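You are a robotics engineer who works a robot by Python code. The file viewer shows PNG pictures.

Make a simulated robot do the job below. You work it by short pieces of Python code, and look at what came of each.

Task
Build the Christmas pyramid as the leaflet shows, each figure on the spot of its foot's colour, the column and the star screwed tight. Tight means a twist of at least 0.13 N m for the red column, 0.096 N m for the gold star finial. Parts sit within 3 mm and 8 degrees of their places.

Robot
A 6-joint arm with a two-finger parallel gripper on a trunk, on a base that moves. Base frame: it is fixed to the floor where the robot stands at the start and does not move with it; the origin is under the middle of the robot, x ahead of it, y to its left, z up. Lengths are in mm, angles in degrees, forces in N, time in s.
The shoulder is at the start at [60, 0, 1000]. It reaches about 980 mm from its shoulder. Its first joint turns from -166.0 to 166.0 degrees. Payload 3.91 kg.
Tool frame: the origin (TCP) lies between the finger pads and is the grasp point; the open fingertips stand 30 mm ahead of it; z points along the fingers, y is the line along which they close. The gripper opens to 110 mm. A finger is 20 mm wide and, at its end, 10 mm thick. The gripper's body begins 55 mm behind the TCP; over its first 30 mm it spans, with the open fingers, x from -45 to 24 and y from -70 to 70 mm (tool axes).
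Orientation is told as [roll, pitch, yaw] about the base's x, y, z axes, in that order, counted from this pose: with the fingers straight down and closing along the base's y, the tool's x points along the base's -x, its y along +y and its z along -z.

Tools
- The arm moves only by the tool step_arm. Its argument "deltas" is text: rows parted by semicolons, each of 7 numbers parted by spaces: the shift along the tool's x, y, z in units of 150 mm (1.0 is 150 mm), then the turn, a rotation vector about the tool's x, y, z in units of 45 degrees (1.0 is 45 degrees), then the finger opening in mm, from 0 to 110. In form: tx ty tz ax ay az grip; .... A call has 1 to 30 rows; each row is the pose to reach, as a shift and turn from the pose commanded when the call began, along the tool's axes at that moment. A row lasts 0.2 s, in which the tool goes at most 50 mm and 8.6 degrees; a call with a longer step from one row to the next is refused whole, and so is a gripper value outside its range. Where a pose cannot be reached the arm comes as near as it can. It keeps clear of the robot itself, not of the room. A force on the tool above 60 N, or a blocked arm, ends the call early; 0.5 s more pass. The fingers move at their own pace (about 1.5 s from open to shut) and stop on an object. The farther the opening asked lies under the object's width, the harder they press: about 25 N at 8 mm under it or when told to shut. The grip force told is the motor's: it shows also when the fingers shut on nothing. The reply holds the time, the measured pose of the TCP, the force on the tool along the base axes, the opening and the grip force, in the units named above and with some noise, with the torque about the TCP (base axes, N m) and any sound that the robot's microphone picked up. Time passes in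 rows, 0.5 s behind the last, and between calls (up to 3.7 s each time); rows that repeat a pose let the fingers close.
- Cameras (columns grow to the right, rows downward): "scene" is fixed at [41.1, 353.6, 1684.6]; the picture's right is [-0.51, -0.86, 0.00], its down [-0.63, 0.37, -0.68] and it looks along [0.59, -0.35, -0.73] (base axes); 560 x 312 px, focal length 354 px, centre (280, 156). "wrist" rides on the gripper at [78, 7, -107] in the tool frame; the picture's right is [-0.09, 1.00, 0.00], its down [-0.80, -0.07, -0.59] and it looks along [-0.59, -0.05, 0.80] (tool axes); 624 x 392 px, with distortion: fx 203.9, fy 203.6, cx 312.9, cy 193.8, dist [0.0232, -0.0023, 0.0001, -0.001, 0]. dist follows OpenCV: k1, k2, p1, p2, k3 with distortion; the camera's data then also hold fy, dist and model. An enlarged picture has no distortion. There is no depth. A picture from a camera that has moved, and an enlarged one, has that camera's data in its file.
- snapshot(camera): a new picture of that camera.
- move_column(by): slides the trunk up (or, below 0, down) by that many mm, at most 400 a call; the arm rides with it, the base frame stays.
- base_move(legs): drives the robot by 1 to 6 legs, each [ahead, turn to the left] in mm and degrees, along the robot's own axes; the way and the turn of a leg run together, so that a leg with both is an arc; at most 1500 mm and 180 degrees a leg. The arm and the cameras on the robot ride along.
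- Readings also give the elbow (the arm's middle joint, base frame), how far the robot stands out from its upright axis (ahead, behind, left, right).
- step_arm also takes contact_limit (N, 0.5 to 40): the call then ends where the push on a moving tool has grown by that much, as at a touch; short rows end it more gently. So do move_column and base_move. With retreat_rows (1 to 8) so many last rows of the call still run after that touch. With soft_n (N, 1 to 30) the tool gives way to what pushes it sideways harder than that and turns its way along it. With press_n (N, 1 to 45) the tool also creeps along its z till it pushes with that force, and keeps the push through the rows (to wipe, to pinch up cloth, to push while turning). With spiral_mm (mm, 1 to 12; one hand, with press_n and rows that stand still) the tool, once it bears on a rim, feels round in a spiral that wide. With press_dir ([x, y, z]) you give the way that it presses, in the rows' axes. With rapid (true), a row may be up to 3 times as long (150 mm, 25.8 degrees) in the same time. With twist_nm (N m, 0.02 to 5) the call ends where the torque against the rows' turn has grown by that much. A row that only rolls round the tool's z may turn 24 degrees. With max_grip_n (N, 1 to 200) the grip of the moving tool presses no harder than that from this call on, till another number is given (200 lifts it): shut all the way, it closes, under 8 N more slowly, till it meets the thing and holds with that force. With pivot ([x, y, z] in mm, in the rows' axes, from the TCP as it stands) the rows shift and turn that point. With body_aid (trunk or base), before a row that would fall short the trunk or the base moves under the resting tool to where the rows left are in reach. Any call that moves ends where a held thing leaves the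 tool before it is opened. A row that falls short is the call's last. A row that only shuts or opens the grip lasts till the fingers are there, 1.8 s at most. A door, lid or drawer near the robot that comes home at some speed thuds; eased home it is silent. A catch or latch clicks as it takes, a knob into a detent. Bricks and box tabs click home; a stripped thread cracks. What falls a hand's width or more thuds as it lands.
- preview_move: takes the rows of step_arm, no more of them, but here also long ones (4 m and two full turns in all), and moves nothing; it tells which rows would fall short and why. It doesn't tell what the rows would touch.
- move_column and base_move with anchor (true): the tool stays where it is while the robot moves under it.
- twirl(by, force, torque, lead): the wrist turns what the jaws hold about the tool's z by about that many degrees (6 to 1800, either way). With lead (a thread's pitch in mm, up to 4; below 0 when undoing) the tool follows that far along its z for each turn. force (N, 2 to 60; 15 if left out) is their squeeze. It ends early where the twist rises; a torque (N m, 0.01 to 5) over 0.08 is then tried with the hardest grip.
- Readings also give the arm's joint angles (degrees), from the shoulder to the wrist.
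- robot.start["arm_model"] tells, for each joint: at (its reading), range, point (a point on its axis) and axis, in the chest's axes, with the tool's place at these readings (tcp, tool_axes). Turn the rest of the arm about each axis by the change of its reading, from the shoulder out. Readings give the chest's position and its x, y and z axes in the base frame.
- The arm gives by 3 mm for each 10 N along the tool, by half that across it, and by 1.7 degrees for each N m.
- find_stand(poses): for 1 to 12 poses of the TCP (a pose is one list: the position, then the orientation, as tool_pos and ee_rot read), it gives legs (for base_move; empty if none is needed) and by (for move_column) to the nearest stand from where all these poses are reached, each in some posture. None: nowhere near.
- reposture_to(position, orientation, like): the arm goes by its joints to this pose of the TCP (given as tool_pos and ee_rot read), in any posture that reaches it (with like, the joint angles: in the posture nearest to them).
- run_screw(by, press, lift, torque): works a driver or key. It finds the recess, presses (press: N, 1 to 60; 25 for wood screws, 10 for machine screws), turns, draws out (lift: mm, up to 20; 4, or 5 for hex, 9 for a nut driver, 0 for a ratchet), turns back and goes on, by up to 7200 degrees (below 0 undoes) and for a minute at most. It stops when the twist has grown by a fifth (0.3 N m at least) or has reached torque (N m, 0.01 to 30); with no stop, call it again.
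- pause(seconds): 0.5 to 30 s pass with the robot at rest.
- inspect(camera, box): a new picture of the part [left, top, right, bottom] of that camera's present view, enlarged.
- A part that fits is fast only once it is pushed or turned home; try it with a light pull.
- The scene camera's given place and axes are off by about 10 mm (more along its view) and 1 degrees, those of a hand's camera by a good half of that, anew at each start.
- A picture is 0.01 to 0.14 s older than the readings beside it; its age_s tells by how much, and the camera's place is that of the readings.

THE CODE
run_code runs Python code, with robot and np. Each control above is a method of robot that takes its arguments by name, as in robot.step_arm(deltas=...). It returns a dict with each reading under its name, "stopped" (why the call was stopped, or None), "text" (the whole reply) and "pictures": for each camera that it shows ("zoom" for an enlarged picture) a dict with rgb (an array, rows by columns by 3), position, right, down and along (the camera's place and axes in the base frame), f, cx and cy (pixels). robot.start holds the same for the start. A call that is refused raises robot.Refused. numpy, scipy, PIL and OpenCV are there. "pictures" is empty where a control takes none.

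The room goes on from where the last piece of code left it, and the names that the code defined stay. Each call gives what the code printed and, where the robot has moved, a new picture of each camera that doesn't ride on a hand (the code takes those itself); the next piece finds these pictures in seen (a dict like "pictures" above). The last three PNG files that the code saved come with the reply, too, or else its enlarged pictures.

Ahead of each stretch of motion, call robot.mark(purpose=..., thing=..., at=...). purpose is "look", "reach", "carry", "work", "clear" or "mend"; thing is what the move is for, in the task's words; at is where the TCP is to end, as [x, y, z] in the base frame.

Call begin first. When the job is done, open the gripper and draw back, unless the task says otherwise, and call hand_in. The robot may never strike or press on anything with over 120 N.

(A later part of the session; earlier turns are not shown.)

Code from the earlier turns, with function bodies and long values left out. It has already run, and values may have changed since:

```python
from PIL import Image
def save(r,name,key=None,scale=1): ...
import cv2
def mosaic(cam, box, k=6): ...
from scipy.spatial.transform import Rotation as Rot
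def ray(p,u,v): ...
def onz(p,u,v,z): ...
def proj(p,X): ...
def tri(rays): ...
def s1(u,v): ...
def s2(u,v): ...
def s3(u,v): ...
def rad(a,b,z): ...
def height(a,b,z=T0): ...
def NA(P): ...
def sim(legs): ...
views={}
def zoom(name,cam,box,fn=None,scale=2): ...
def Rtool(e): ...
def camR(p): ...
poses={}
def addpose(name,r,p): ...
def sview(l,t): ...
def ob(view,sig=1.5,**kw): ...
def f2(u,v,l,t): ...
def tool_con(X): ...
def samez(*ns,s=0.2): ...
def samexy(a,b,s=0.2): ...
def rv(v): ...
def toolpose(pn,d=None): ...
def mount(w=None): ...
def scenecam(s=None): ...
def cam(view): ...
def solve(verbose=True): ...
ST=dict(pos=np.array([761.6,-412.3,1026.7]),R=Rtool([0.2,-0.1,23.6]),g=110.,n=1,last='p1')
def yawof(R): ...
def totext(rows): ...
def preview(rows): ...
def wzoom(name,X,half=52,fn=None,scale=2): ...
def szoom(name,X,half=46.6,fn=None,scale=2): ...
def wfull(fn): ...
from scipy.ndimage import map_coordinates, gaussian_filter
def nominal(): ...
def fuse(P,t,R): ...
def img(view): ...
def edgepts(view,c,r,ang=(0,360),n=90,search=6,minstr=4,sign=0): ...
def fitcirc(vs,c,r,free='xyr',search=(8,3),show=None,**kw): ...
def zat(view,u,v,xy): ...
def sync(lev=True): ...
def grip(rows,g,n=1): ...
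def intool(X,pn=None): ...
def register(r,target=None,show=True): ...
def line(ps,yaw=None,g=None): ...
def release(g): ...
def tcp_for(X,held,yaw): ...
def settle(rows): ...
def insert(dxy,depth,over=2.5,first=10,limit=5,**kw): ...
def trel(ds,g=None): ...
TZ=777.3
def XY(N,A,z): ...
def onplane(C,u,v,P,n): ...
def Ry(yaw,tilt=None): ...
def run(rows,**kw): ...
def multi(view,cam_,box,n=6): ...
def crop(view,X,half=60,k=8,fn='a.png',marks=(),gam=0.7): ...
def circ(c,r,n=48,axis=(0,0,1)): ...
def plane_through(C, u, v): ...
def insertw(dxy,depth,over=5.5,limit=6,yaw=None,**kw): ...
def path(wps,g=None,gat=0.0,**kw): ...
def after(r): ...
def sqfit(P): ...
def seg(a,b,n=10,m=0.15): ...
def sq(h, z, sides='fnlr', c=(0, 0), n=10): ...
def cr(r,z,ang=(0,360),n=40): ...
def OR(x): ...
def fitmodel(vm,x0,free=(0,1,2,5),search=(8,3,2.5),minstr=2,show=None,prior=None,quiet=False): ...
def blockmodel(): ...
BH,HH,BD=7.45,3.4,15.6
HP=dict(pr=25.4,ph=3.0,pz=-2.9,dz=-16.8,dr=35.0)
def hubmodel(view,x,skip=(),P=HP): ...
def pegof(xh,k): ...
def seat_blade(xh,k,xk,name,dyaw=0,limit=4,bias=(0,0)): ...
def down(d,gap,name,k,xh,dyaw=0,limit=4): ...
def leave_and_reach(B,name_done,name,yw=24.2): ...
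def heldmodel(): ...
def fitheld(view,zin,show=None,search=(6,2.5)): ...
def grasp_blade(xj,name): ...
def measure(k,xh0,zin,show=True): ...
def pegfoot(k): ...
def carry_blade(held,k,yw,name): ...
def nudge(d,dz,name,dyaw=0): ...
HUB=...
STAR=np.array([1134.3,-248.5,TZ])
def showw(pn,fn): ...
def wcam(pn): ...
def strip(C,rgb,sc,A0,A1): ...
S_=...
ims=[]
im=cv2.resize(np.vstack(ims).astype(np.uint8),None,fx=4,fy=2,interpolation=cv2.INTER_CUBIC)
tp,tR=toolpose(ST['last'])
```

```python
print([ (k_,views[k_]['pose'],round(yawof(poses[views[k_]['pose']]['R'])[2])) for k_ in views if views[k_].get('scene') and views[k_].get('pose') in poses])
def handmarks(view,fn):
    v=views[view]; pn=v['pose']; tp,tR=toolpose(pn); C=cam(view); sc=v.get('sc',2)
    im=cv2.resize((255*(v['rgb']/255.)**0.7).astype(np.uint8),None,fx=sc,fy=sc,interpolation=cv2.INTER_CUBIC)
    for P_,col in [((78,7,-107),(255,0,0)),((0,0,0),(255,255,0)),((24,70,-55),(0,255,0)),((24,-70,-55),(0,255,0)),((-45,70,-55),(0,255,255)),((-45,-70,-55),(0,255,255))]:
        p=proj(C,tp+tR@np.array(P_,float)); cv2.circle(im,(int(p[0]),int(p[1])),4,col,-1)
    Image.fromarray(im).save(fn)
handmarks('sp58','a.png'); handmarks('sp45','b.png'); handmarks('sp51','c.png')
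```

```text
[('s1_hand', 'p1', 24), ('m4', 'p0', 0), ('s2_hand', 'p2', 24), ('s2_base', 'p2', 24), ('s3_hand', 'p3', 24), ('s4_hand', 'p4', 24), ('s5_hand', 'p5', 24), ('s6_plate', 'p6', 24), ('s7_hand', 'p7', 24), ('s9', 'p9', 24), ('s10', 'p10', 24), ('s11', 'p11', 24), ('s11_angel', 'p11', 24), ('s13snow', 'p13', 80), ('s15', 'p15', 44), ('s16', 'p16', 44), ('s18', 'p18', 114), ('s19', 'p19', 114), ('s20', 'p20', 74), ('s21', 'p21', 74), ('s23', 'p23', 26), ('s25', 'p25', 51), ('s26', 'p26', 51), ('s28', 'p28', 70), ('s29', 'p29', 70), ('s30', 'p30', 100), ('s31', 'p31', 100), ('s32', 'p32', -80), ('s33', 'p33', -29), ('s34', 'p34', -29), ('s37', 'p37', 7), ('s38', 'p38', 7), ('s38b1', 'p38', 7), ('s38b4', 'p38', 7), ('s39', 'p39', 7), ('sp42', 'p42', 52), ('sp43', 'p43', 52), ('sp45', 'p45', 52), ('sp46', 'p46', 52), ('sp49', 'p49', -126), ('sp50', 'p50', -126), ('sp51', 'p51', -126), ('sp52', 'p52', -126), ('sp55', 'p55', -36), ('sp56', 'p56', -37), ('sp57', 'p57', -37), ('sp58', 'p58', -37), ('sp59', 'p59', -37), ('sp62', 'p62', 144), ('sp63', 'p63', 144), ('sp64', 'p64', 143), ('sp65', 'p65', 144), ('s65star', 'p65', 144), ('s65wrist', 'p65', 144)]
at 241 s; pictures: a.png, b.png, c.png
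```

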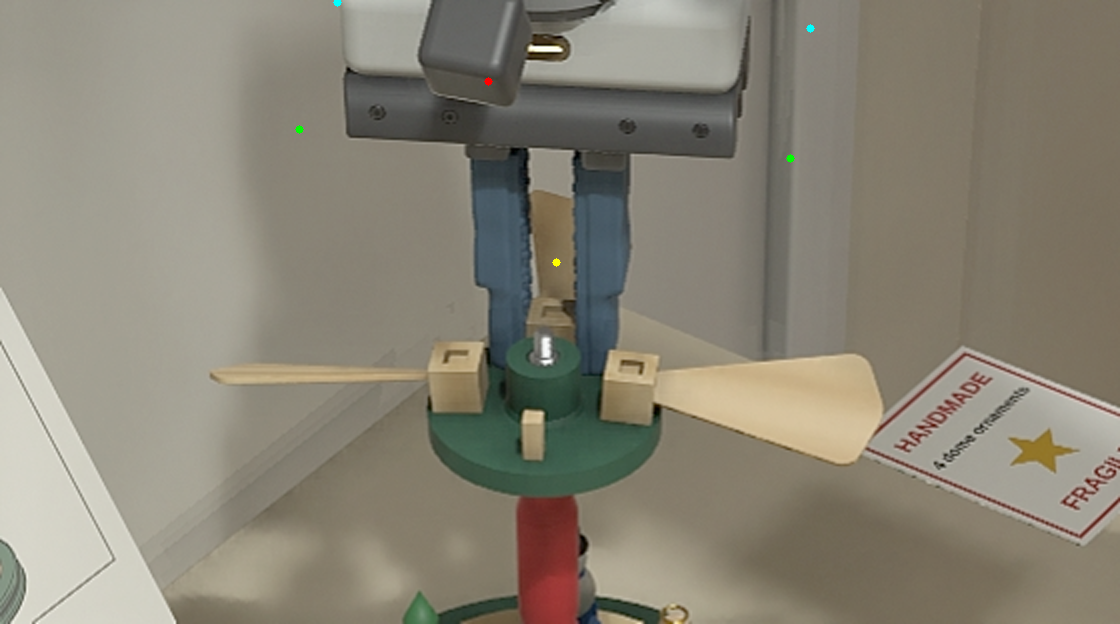

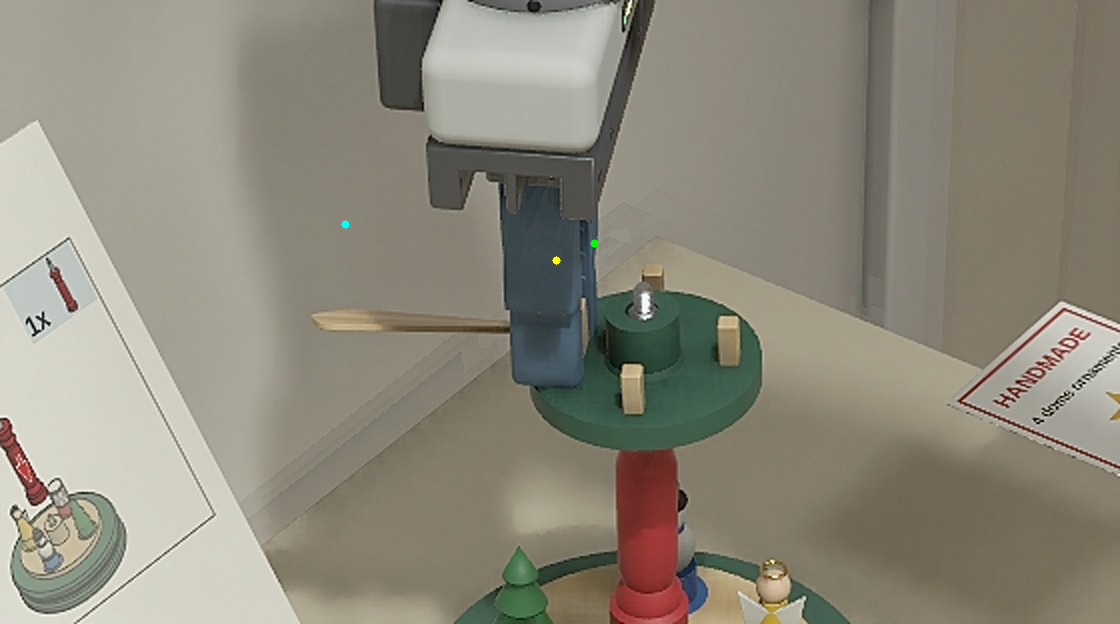

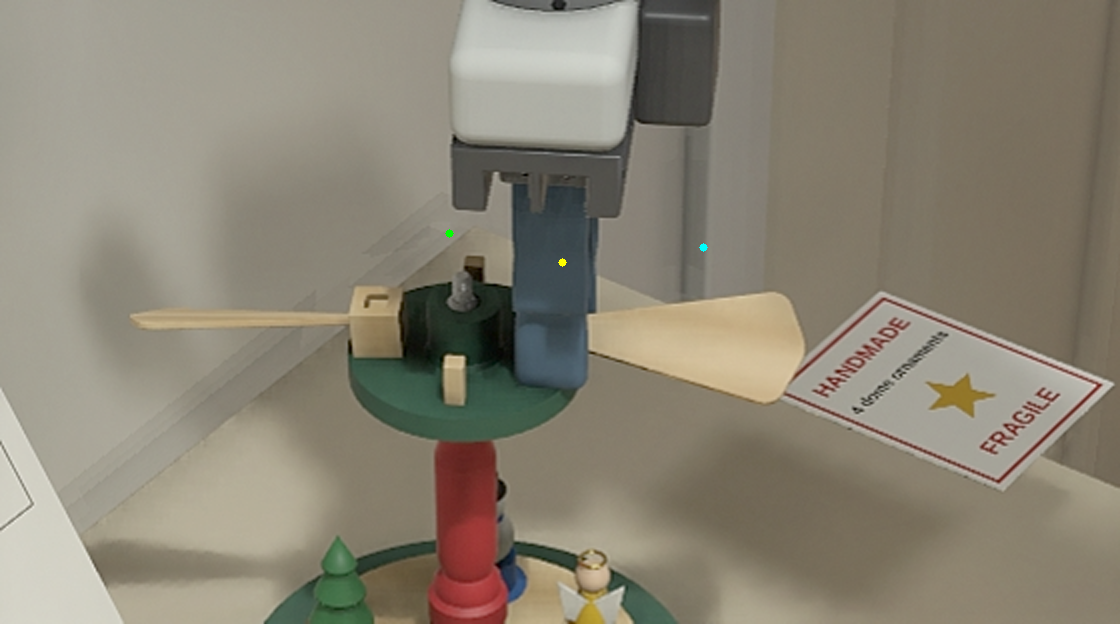

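```python
p0=ST['pos'].copy(); ST['R']=Ry(ST['yaw']); SY=27.0
g_keep=ST['g']
rel=release(24); ST['g']=24
hovS=tcp_for([STAR[0],STAR[1],TZ],np.array([-1.4,0,0]),SY); hovS[2]=862
rowsS=rel+settle(path([[p0[0],p0[1],1012],[1030,-190,1012],[hovS[0],hovS[1],985],hovS],yaw=SY,g=36,gat=0.4,rad=45,yspan=(0.08,0.78),wmax=8.0))
print(len(rowsS))
for p,R,g in rowsS: print(np.round(p),np.round(NA(p)[:2]),'r',round(np.linalg.norm(p[:2]-HUB[:2])),round(yawof(R)[2]),g)
preview(rowsS+[(np.r_[hovS[:2],810],Ry(SY),36)])
```

```text
26
[ 944. -141.  963.] [ 806. -511.] r 27 143 24
[ 944. -141.  966.] [ 806. -511.] r 27 143 24
[ 944. -141.  974.] [ 806. -511.] r 27 143 24
[ 946. -142.  989.] [ 807. -513.] r 25 143 24
[ 954. -147. 1003.] [ 813. -521.] r 15 137 24
[ 968. -155. 1010.] [ 822. -533.] r 3 129 24
[ 983. -163. 1012.] [ 833. -547.] r 18 121 24
[ 998. -172. 1012.] [ 843. -561.] r 35 113 24
[1013. -180. 1011.] [ 853. -575.] r 52 105 24
[1028. -189. 1010.] [ 863. -589.] r 70 97 24
[1043. -197. 1008.] [ 874. -603.] r 87 89 36
[1058. -206. 1005.] [ 884. -617.] r 104 82 36
[1072. -214. 1001.] [ 894. -630.] r 121 74 36
[1087. -223.  997.] [ 904. -644.] r 138 66 36
[1102. -231.  993.] [ 914. -657.] r 154 58 36
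[1115. -239.  985.] [ 923. -670.] r 170 50 36
[1126. -245.  973.] [ 930. -680.] r 182 42 36
[1131. -248.  957.] [ 934. -685.] r 189 34 36
[1133. -249.  940.] [ 935. -687.] r 191 27 36
[1133. -249.  923.] [ 935. -687.] r 191 27 36
[1133. -249.  905.] [ 935. -687.] r 191 27 36
[1133. -249.  888.] [ 935. -687.] r 191 27 36
[1133. -249.  874.] [ 935. -687.] r 191 27 36
[1133. -249.  865.] [ 935. -687.] r 191 27 36
[1133. -249.  862.] [ 935. -687.] r 191 27 36
[1133. -249.  862.] [ 935. -687.] r 191 27 36
every row is in reach
at 241 s; pictures: scene
```

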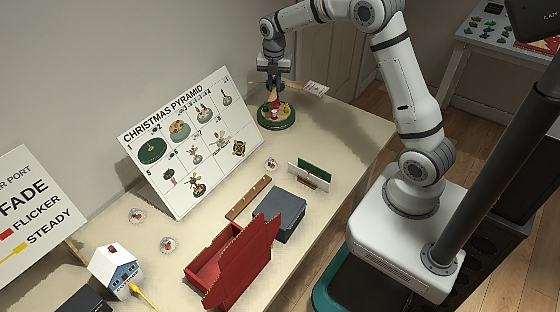

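```python
ST['g']=g_keep; SKIP=(0,1,2,3)
robot.mark(purpose='clear',thing='fourth blade',at=[p0[0],p0[1],998])
rel=release(24); ST['g']=24
r=run(rel+path([[p0[0],p0[1],998]]))
v=ST['last']; wzoom(v,HUB+[0,0,-8],80,fn='a.png'); szoom('s'+v,HUB+[0,0,-20],fn='c.png')
assert not r['stopped']
ST['R']=Rot.from_matrix([toolpose(v)[1],ST['R']]).mean().as_matrix()
rowsS=settle(path([[1030,-190,1008],[hovS[0],hovS[1],985],hovS],yaw=SY,g=36,gat=0.3,rad=45,yspan=(0.0,0.75),wmax=8.0))
robot.mark(purpose='reach',thing='gold star finial',at=[hovS[0],hovS[1],810])
r=run(rowsS); v=ST['last']; wzoom(v,STAR+[0,0,15],52,fn='b.png')
```

```text
p66 t 242.3 pos [946.8, -142.0, 998.6] rot [0.1, -0.1, 143.5] | from cam [ 945.6  -142.61  997.86] [ -0.09   0.04 143.53] | F [-0.1, 0.4, 0.2] M [0.01, 0.0, -0.02] w 23.7 gf 0.0 stopped: None
    joint angles: [8.3, 27.5, 0.0, 89.4, 0.0, 63.0, -128.4] | joints allow a turn about the tool's z of: [300.0, -40.0]
    target [ 943.89 -140.93  998.  ] [  0.     0.   143.48] err(read) [ 2.21 -1.4   0.27] err(cam) [ 1.71 -1.68 -0.14]
p67 t 247.2 pos [1132.7, -250.8, 863.1] rot [-0.1, 0.1, 26.9] | from cam [1132.36 -249.18  863.02] [-0.04  0.06 26.9 ] | F [-0.5, -0.2, 0.0] M [0.0, 0.02, 0.04] w 35.9 gf 0.2 stopped: None
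    joint angles: [20.4, 62.6, 0.0, 46.0, -0.1, 71.4, -23.8] | joints allow a turn about the tool's z of: [190.0, -140.0]
    target [1133.05 -249.14  862.  ] [ 0.  0. 27.] err(read) [-0.53 -0.88  1.05] err(cam) [-0.69 -0.04  1.02]
at 247 s; pictures: scene, a.png, c.png, b.png
```

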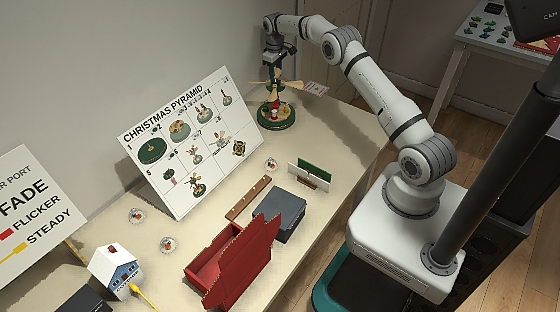

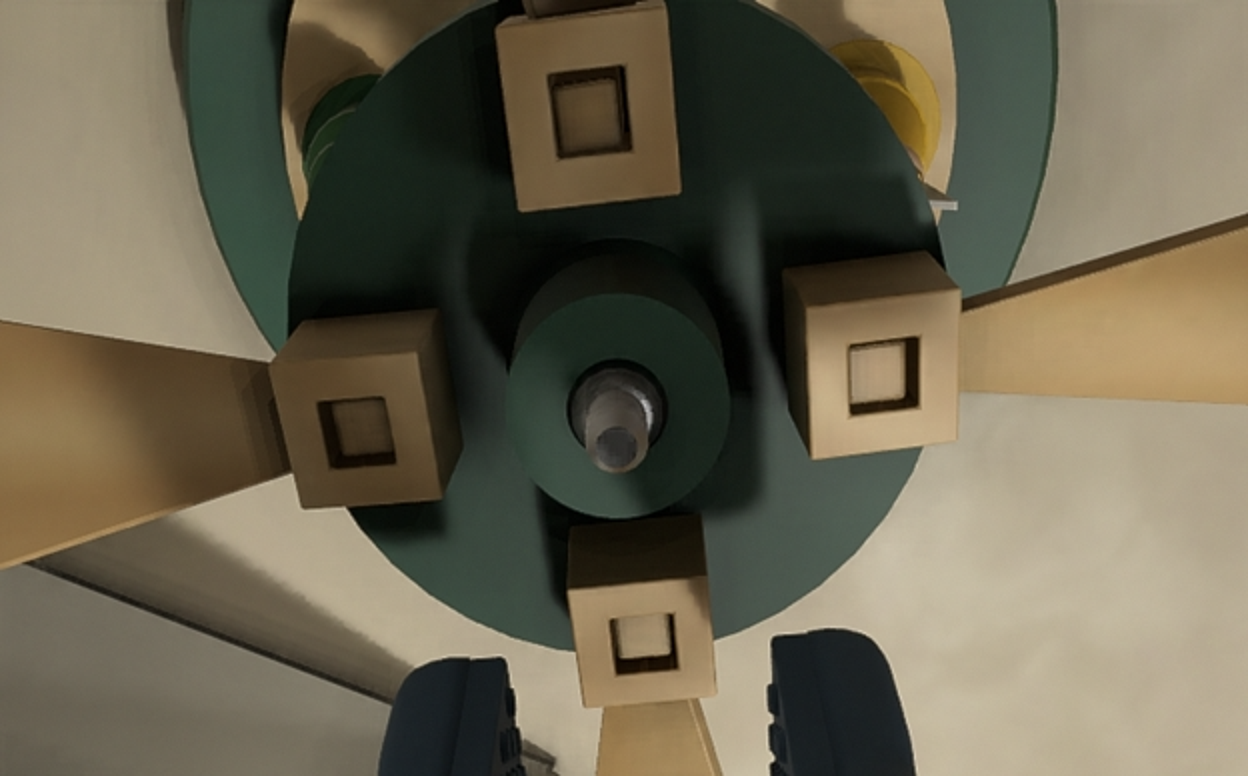

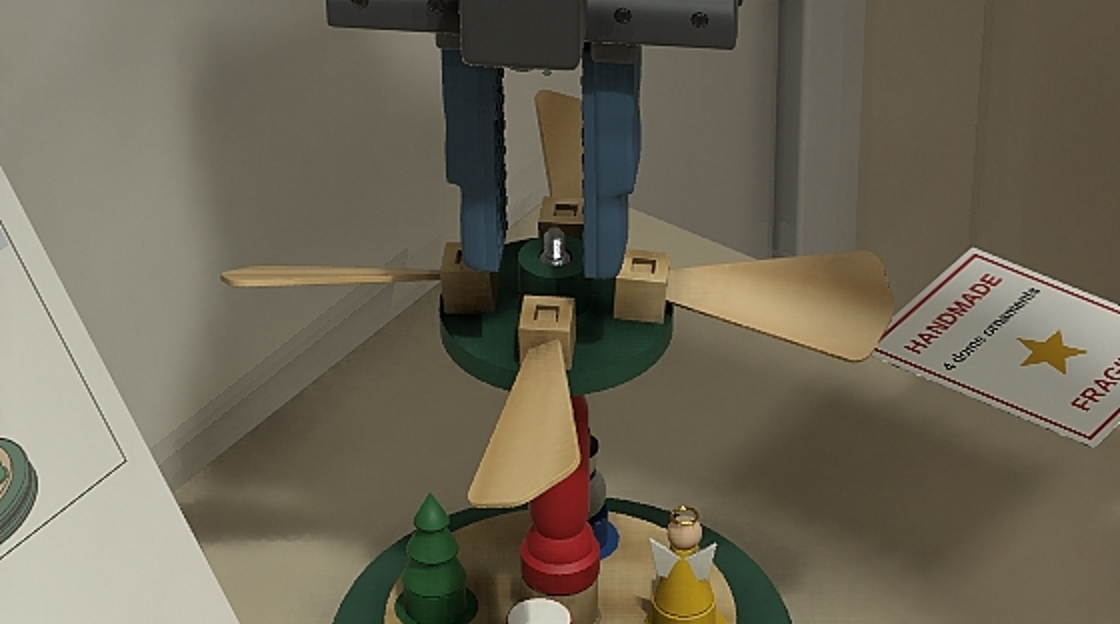

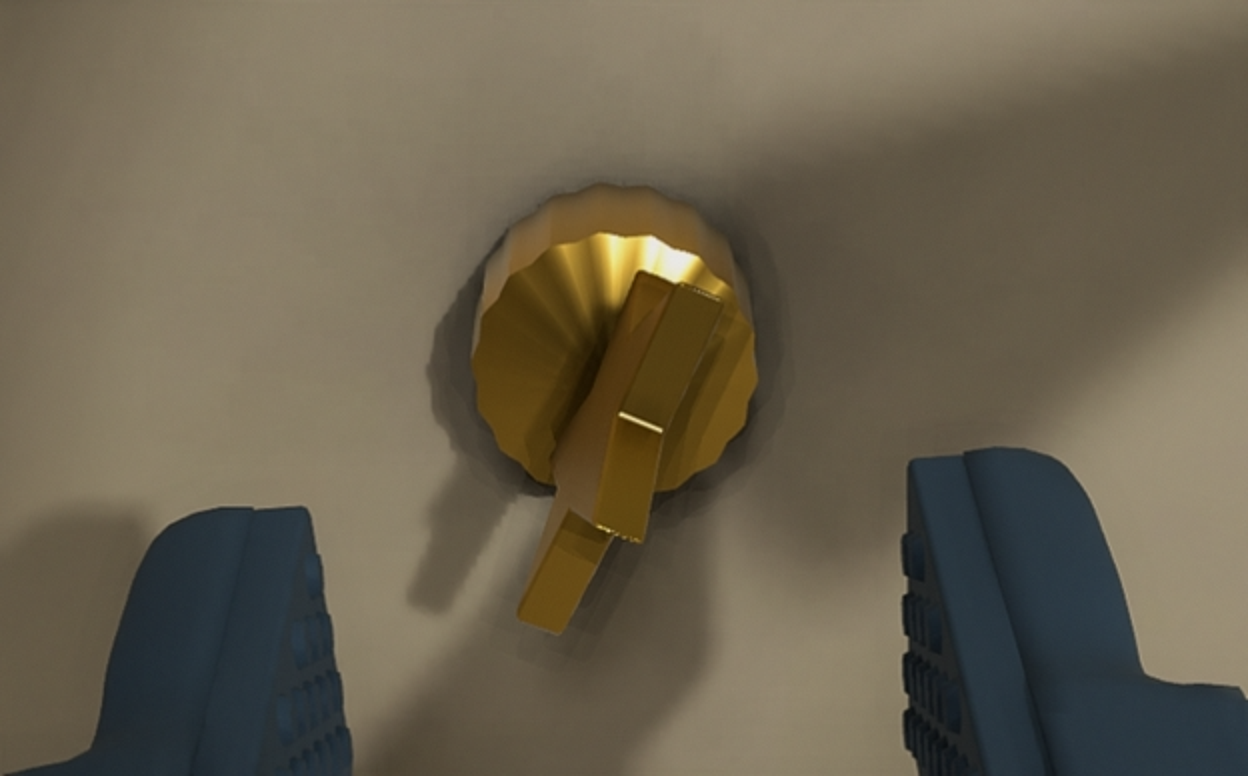

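```python
v='p67'
def lineS(a,b,n=6,m=0.15):
    a=np.array(a,float); b=np.array(b,float); T=(b-a)/np.linalg.norm(b-a)
    return [(a+(b-a)*t,T) for t in np.linspace(m,1-m,n)]
def arcS(r,z,a0,a1,n):
    return [(np.array([r*np.cos(a),r*np.sin(a),z]),np.array([-np.sin(a),np.cos(a),0])) for a in np.radians(np.linspace(a0,a1,n))]
C=cam(v)
for nm,uv,z in [('top',(620,535),816.6),('near',(700,292),806),('far',(539,627),806),('inner',(641,422),806.5)]: print(nm,np.round(onz(C,*uv,z),1))
c1=fitcirc([(v,(60,130))],[1134.3,-248.5,789.3],10.9,'xy',search=(10,4)) if 0 else None
M=arcS(10.85,12,60,150,16)+arcS(10.85,12,200,345,24)+arcS(10.85,0,155,260,20)
xs=fitmodel([(v,M)],[1134.3,-248.5,TZ,0,0,-1.6],free=(0,1),search=(14,6,4),show='a.png')
xs2=fitmodel([(v,M)],xs,free=(0,1,2),search=(6,4))
print(intool(xs))
szoom('s67',[1100,-240,900],half=50,fn='b.png'); wfull('c.png')
```

```text
top [1134.7 -248.9  816.6]
near [1120.2 -248.7  806. ]
far [1149.2 -249.4  806. ]
inner [1130.5 -248.8  806.5]
fit [1134.69 -249.21  777.3     0.      0.     -1.6 ] n 59 of 60 inl 27 med 1.16
fit [1133.72 -249.46  779.7     0.      0.     -1.6 ] n 59 of 60 inl 29 med 1.07
[-2.42 -0.14 85.75]
at 247 s; pictures: a.png, b.png, c.png
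```

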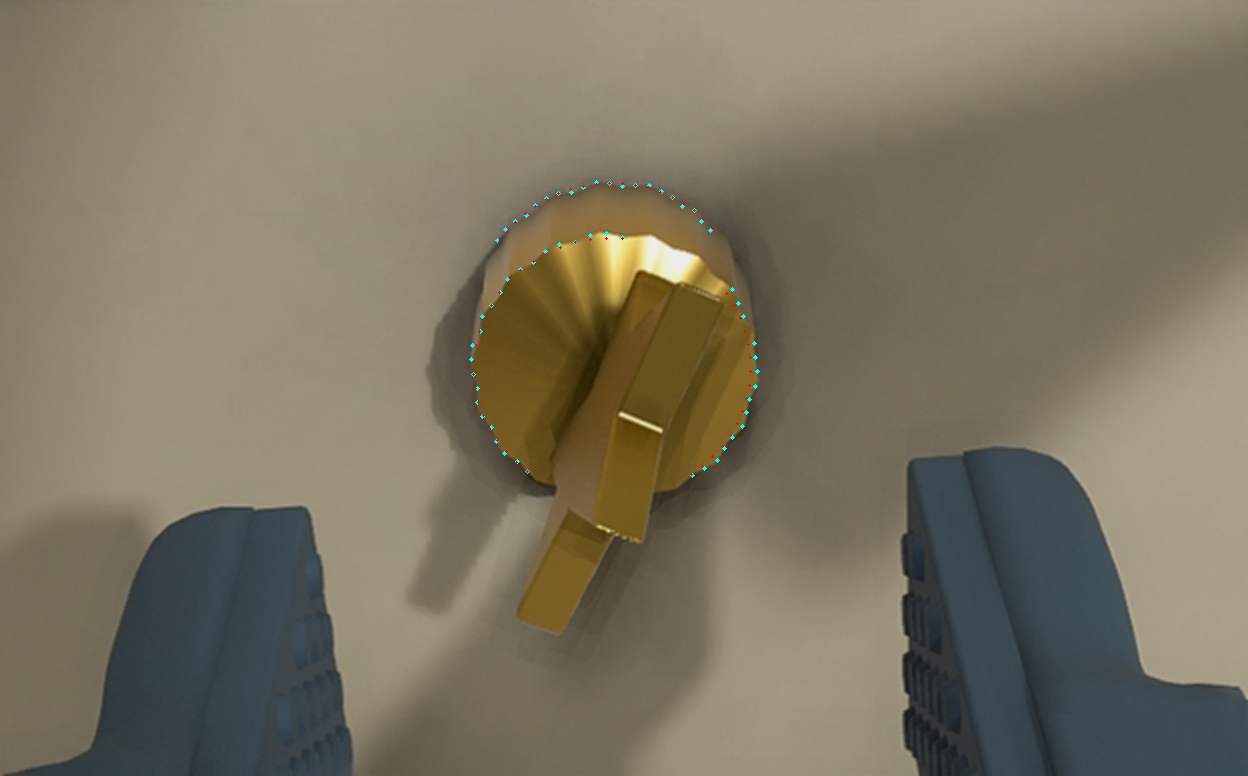

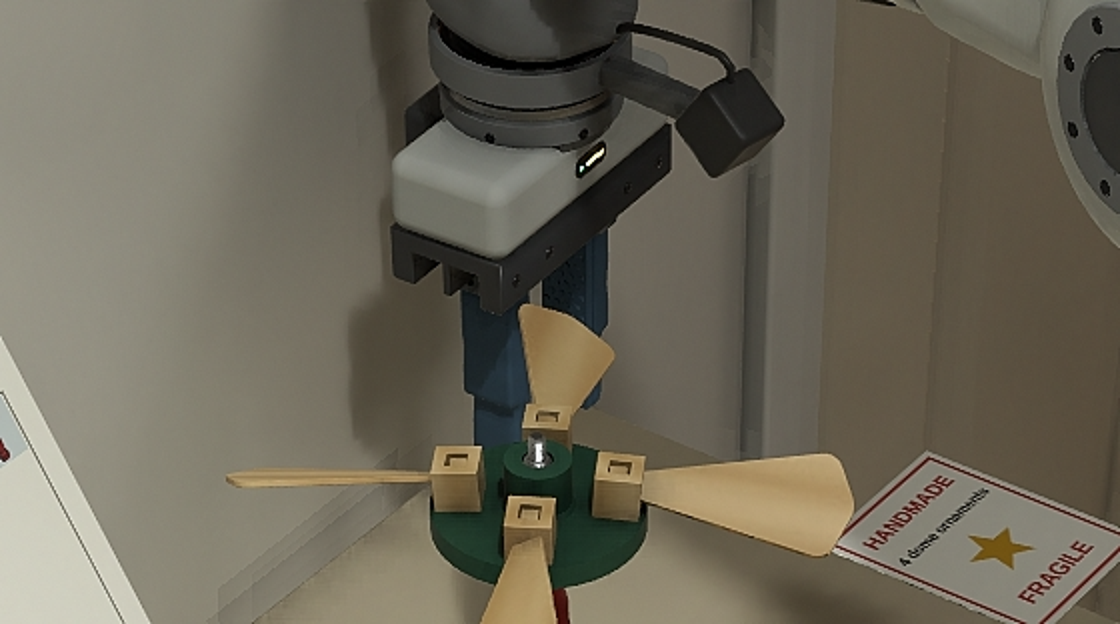

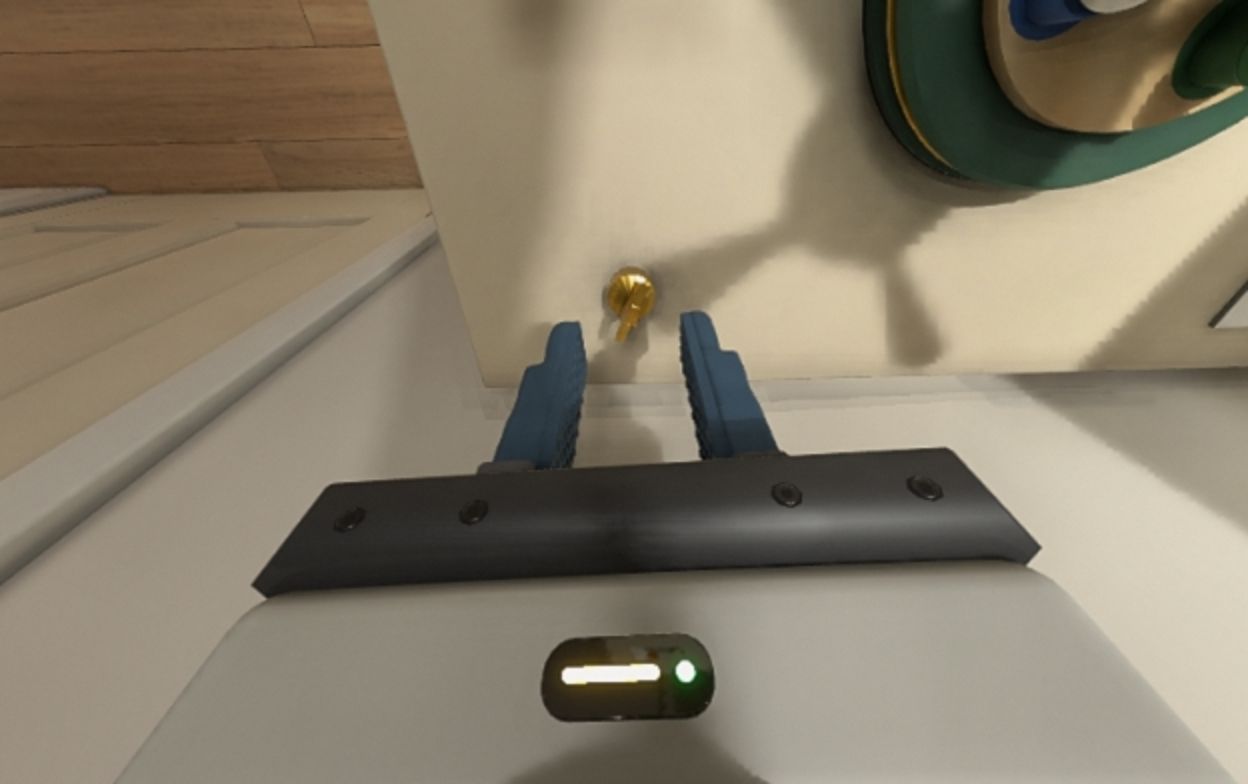

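```python
tp,tR=toolpose('p67'); need=tR@np.array([-2.42+1.4,-0.14,0])
tgt=ST['pos']+0.7*need; tgt[2]=809.3
rows=grip(settle(path([tgt],vmax=25,acc=9)),12)
robot.mark(purpose='reach',thing='gold star finial',at=list(tgt))
r=run(rows); v=ST['last']; wzoom(v,STAR+[0,0,18],60)
M=arcS(11.0,12,165,250,14)+arcS(11.0,0,160,255,16)+arcS(11.0,12,-10,70,10)
xs=fitmodel([(v,M)],[1134.7,-249.1,TZ,0,0,-1.6],free=(0,1),search=(14,6,4),show='a.png'); print(intool(xs))
```

```text
p68 t 249.2 pos [1134.1, -248.1, 809.3] rot [0.0, 0.0, 26.9] | from cam [1134.34 -250.14  809.54] [ 0.02 -0.1  26.97] | F [-1.0, 1.2, 0.6] M [0.09, 0.03, 0.02] w 20.9 gf 21.7 stopped: None
    mean force: [-0.4, 0.5, 1.6] | joint angles: [20.4, 66.3, 0.0, 46.9, 0.0, 66.8, -23.9] | joints allow a turn about the tool's z of: [190.0, -140.0]
    target [1133.73 -248.9   809.3 ] [ 0.  0. 27.] err(read) [ 0.46 -0.27  0.08] err(cam) [ 0.61 -1.24  0.24]
fit [1135.04 -248.87  777.3     0.      0.     -1.6 ] n 35 of 40 inl 19 med 0.82
[-0.86 -0.12 32.08]
at 249 s; pictures: scene, a.png
```

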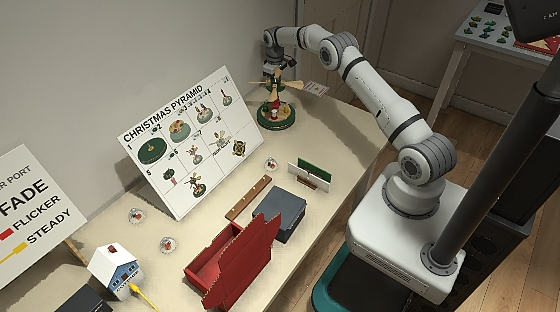

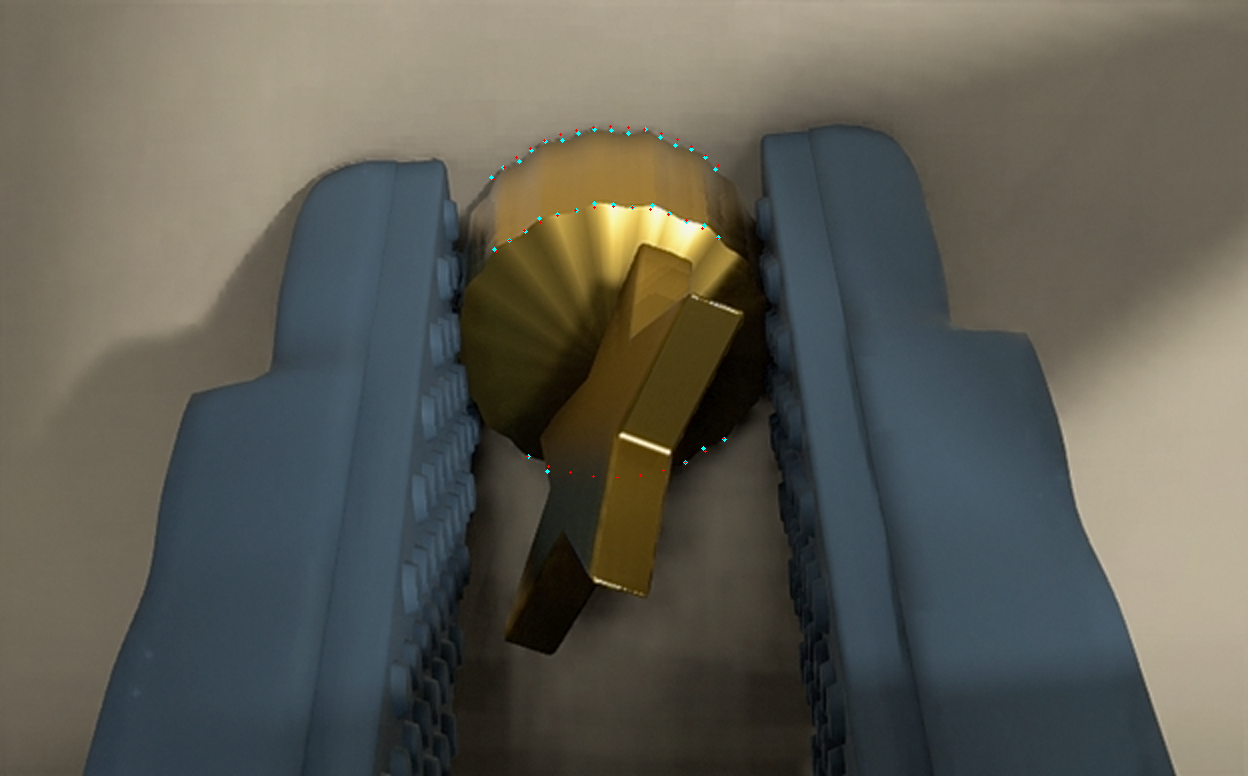

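```python
heldS=np.array([-0.86+1.4,-0.12,32.08]); YS=173.0
hov=tcp_for([966.4,-157.0,955.7+6],heldS,YS); p0=ST['pos'].copy()
rows=settle(path([[p0[0],p0[1],1006],[hov[0],hov[1],1006],hov],yaw=YS,rad=50,yspan=(0.28,0.98),wmax=8.3))
print(len(rows))
for p,R,g in rows: print(np.round(p),np.round(NA(p)[:2]),'r',round(np.linalg.norm(p[:2]-HUB[:2])),round(yawof(R)[2]),g)
preview(rows)
```

```text
30
[1134. -249.  812.] [ 936. -687.] r 191 27 12
[1134. -249.  819.] [ 936. -687.] r 191 27 12
[1134. -249.  831.] [ 936. -687.] r 191 27 12
[1134. -249.  845.] [ 936. -687.] r 191 27 12
[1134. -249.  860.] [ 936. -687.] r 191 27 12
[1134. -249.  874.] [ 936. -687.] r 191 27 12
[1134. -249.  889.] [ 936. -687.] r 191 27 12
[1134. -249.  903.] [ 936. -687.] r 191 27 12
[1134. -249.  917.] [ 936. -687.] r 191 29 12
[1134. -249.  932.] [ 936. -687.] r 191 37 12
[1134. -249.  946.] [ 936. -687.] r 191 45 12
[1134. -249.  961.] [ 936. -687.] r 191 53 12
[1132. -248.  975.] [ 934. -685.] r 189 61 12
[1127. -245.  988.] [ 931. -680.] r 183 69 12
[1118. -240.  998.] [ 925. -672.] r 173 77 12
[1106. -234. 1004.] [ 917. -662.] r 160 85 12
[1094. -227. 1006.] [ 908. -651.] r 146 93 12
[1081. -220. 1006.] [ 899. -639.] r 131 101 12
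[1068. -213. 1006.] [ 891. -628.] r 117 109 12
[1056. -206. 1006.] [ 882. -616.] r 102 117 12
[1043. -199. 1006.] [ 873. -605.] r 88 125 12
[1031. -192. 1006.] [ 864. -593.] r 74 133 12
[1018. -186. 1006.] [ 856. -582.] r 59 141 12
[1005. -179. 1006.] [ 847. -570.] r 45 149 12
[ 993. -172. 1006.] [ 838. -559.] r 30 157 12
[ 980. -165. 1004.] [ 829. -548.] r 16 165 12
[ 970. -159. 1001.] [ 822. -538.] r 5 172 12
[ 966. -157.  996.] [ 819. -535.] r 0 173 12
[ 966. -157.  994.] [ 819. -535.] r 0 173 12
[ 966. -157.  994.] [ 819. -535.] r 0 173 12
every row is in reach
at 249 s; pictures: scene
```

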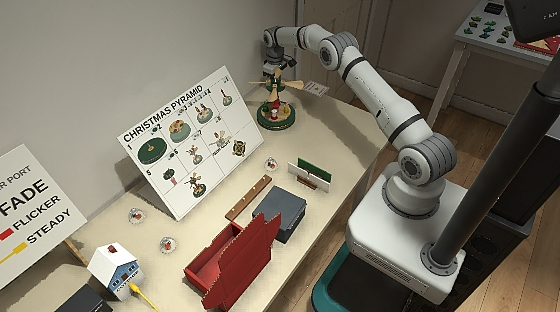

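```python
robot.mark(purpose='carry',thing='gold star finial',at=[hov[0],hov[1],983.5])
r=run(rows); v=ST['last']; wzoom(v,HUB+[0,0,0],72,fn='a.png'); szoom('s'+v,HUB+[0,0,10],fn='b.png'); wzoom(v+'b',HUB+[0,0,30],60,fn='c.png')
print(BH,HH,BD,HP)
```

```text
p69 t 255.4 pos [967.2, -157.4, 994.8] rot [0.2, 0.2, 172.8] | from cam [ 965.26 -158.03  992.91] [  0.2    0.12 172.84] | F [0.0, -0.3, -0.5] M [-0.02, 0.04, 0.0] w 20.9 gf 21.5 stopped: None
    joint angles: [10.3, 30.1, 0.0, 85.9, -0.3, 63.9, -159.5] | joints allow a turn about the tool's z of: [330.0, -10.0]
    target [ 965.85 -157.05  993.78] [  0.   0. 173.] err(read) [ 0.42 -0.65  0.05] err(cam) [-0.59 -0.98 -0.87]
7.45 3.4 15.6 {'pr': 25.5, 'ph': 2.92, 'pz': -3.0, 'dz': -17.0, 'dr': 34.93}
at 255 s; pictures: scene, a.png, b.png, c.png
```

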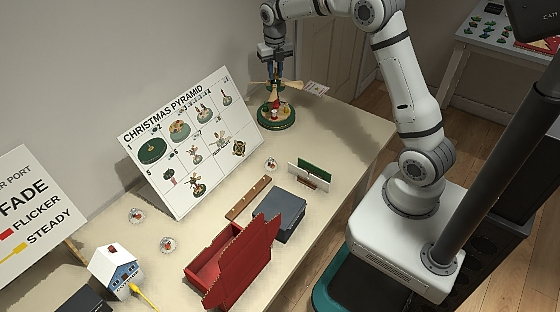

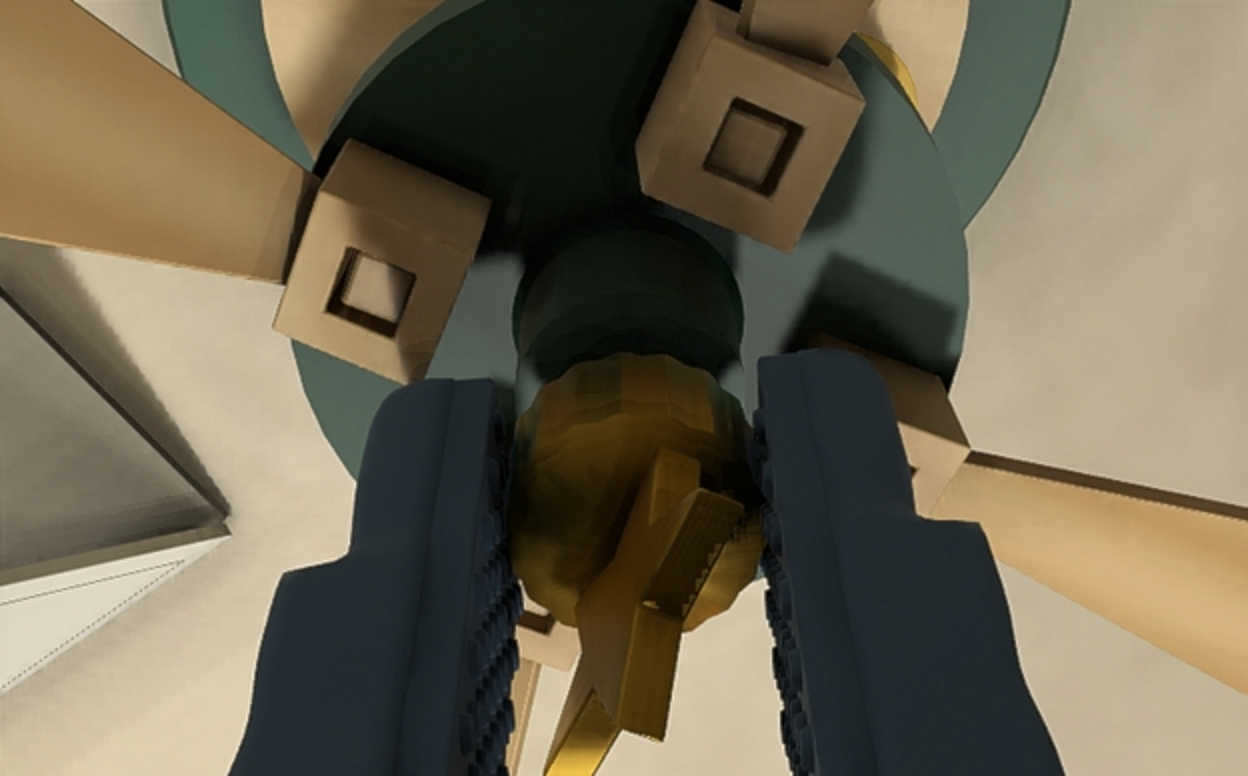

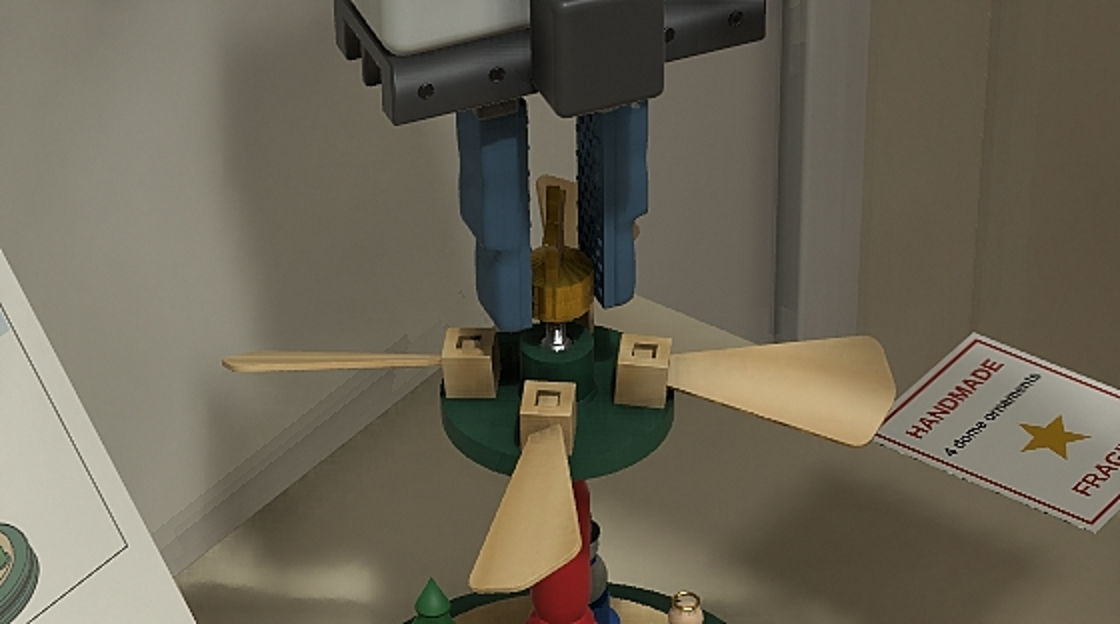

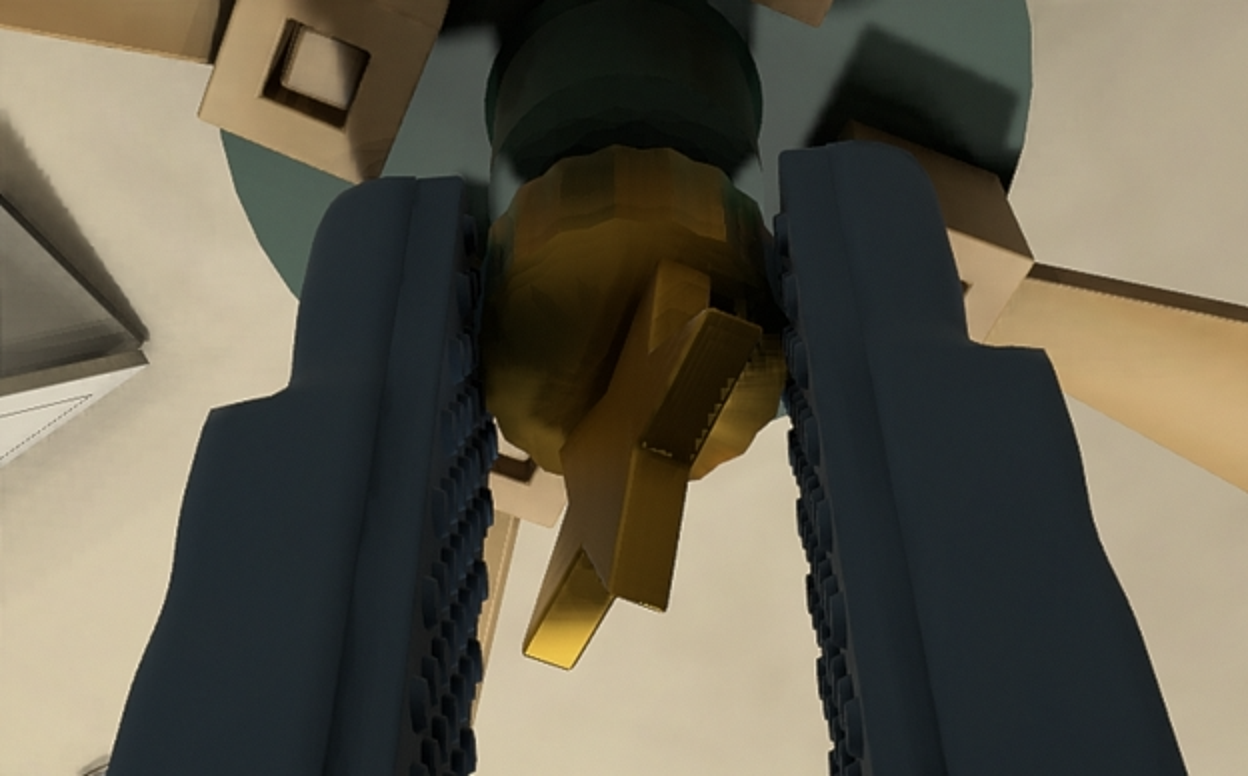

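```python
x66=fitmodel([('p66',hubmodel('p66',np.r_[HUB,0,0,53.6],skip=(0,1,2,3)))],np.r_[965.5,-156.2,947.6,0,0,53.6],free=(0,1,2),search=(14,6,2.5))
Rz=lambda a:Rot.from_euler('z',a,degrees=True).as_matrix()
BLK={}
for k in range(4):
    c=x66[:3]+Rz(53.6+90*k)@[25.5,0,-1.4]
    BLK[k]=fitmodel([('p66',sq(BH,0,'lrn' if k!=3 else 'lrn')+sq(HH,0,'nlrf',n=7))],np.r_[c,0,0,53.6+90*k],free=(0,1,5),search=(6,3,2))
    print('   rel',np.round(Rz(-(53.6+90*k))@(BLK[k][:3]-x66[:3]),2))
def blocks(ks):
    M=[]
    for k,(so,si) in ks.items():
        R=Rz(BLK[k][5]-53.6); o=Rz(-53.6)@(BLK[k][:3]-x66[:3])
        M+=[(o+R@p,R@t) for p,t in sq(BH,0,so)+sq(HH,0,si,n=7)]
    return M
# pin top in p66
pt=fitmodel([('p66',arcS(3.0,0,143.5-80,143.5+80,16))],[x66[0],x66[1],954.7,0,0,0],free=(0,1),search=(6,3)); print('pin rel',pt[:3]-x66[:3])
M=blocks({3:('nlr','nlrf'),0:('nf','nlrf')})+arcS(34.93,-17,172.8-53.6+78,172.8-53.6+118,14)+arcS(34.93,-17,172.8-53.6-75,172.8-53.6-55,8)
x69=fitmodel([('p69',M)],np.r_[965,-157,947.6,0,0,53.6],free=(0,1,2,5),search=(14,6,2.5),show='a.png')
x69z=fitmodel([('p69',M)],np.r_[x69[:2],947.6,0,0,53.6],free=(0,1,5),search=(6,2.5))
print('boss in tool',intool(x69),intool(x69z))
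tp,tR=toolpose('p69'); t8,R8=toolpose('p68')
for nm,a,b,z in [('top',(621,587),(638,604),816.6),('far',(530,648),(548,662),806),('near',(717,305),(735,319),806)]:
    A=R8.T@(onz(cam('p68'),*a,z)-t8); B=tR.T@(onz(cam('p69b'),*b,tp[2]-A[2])-tp); print(nm,np.round(A,2),np.round(B,2))
nb=tp+tR@np.array([-0.86,-0.12,32.08])
xn=fitmodel([('p69b',arcS(11.0,0,-20,85,16)+arcS(11.0,12,190,215,6)+arcS(11.0,12,255,275,6))],np.r_[nb,0,0,144.3],free=(0,1),search=(8,4),show='b.png'); print('nut in tool',intool(xn))
```

```text
fit [ 966.6  -156.78  947.89    0.      0.     53.6 ] n 91 of 112 inl 86 med 0.15
fit [ 981.66 -135.43  946.49    0.      0.     52.93] n 57 of 58 inl 56 med 0.26
   rel [26.12  0.55 -1.4 ]
fit [ 945.08 -141.62  946.49    0.      0.    144.57] n 49 of 58 inl 44 med 0.29
   rel [26.32  0.57 -1.4 ]
fit [ 951.47 -178.14  946.49    0.      0.    234.88] n 53 of 58 inl 49 med 0.25
   rel [26.17  0.5  -1.4 ]
fit [ 987.63 -172.13  946.49    0.      0.    324.69] n 58 of 58 inl 58 med 0.25
   rel [26.04  0.13 -1.4 ]
fit [ 966.05 -156.23  954.7     0.      0.      0.  ] n 16 of 16 inl 16 med 0.08
pin rel [-0.55  0.55  6.81]
fit [ 964.84 -157.43  948.26    0.      0.     53.73] n 121 of 128 inl 103 med 0.29
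fit [ 964.63 -157.38  947.6     0.      0.     53.56] n 121 of 128 inl 94 med 0.46
boss in tool [-1.58 -0.26 45.57] [-1.8  -0.28 46.22]
top [-0.56  0.02 -7.22] [-0.68 -0.07 -7.22]
far [-13.49  -6.86   3.39] [-13.33  -6.88   3.33]
near [11.83  6.81  3.37] [11.91  6.8   3.43]
fit [ 965.31 -158.31  961.75    0.      0.    144.3 ] n 16 of 28 inl 9 med 0.96
nut in tool [-0.97  0.6  32.08]
at 255 s; pictures: a.png, b.png
```

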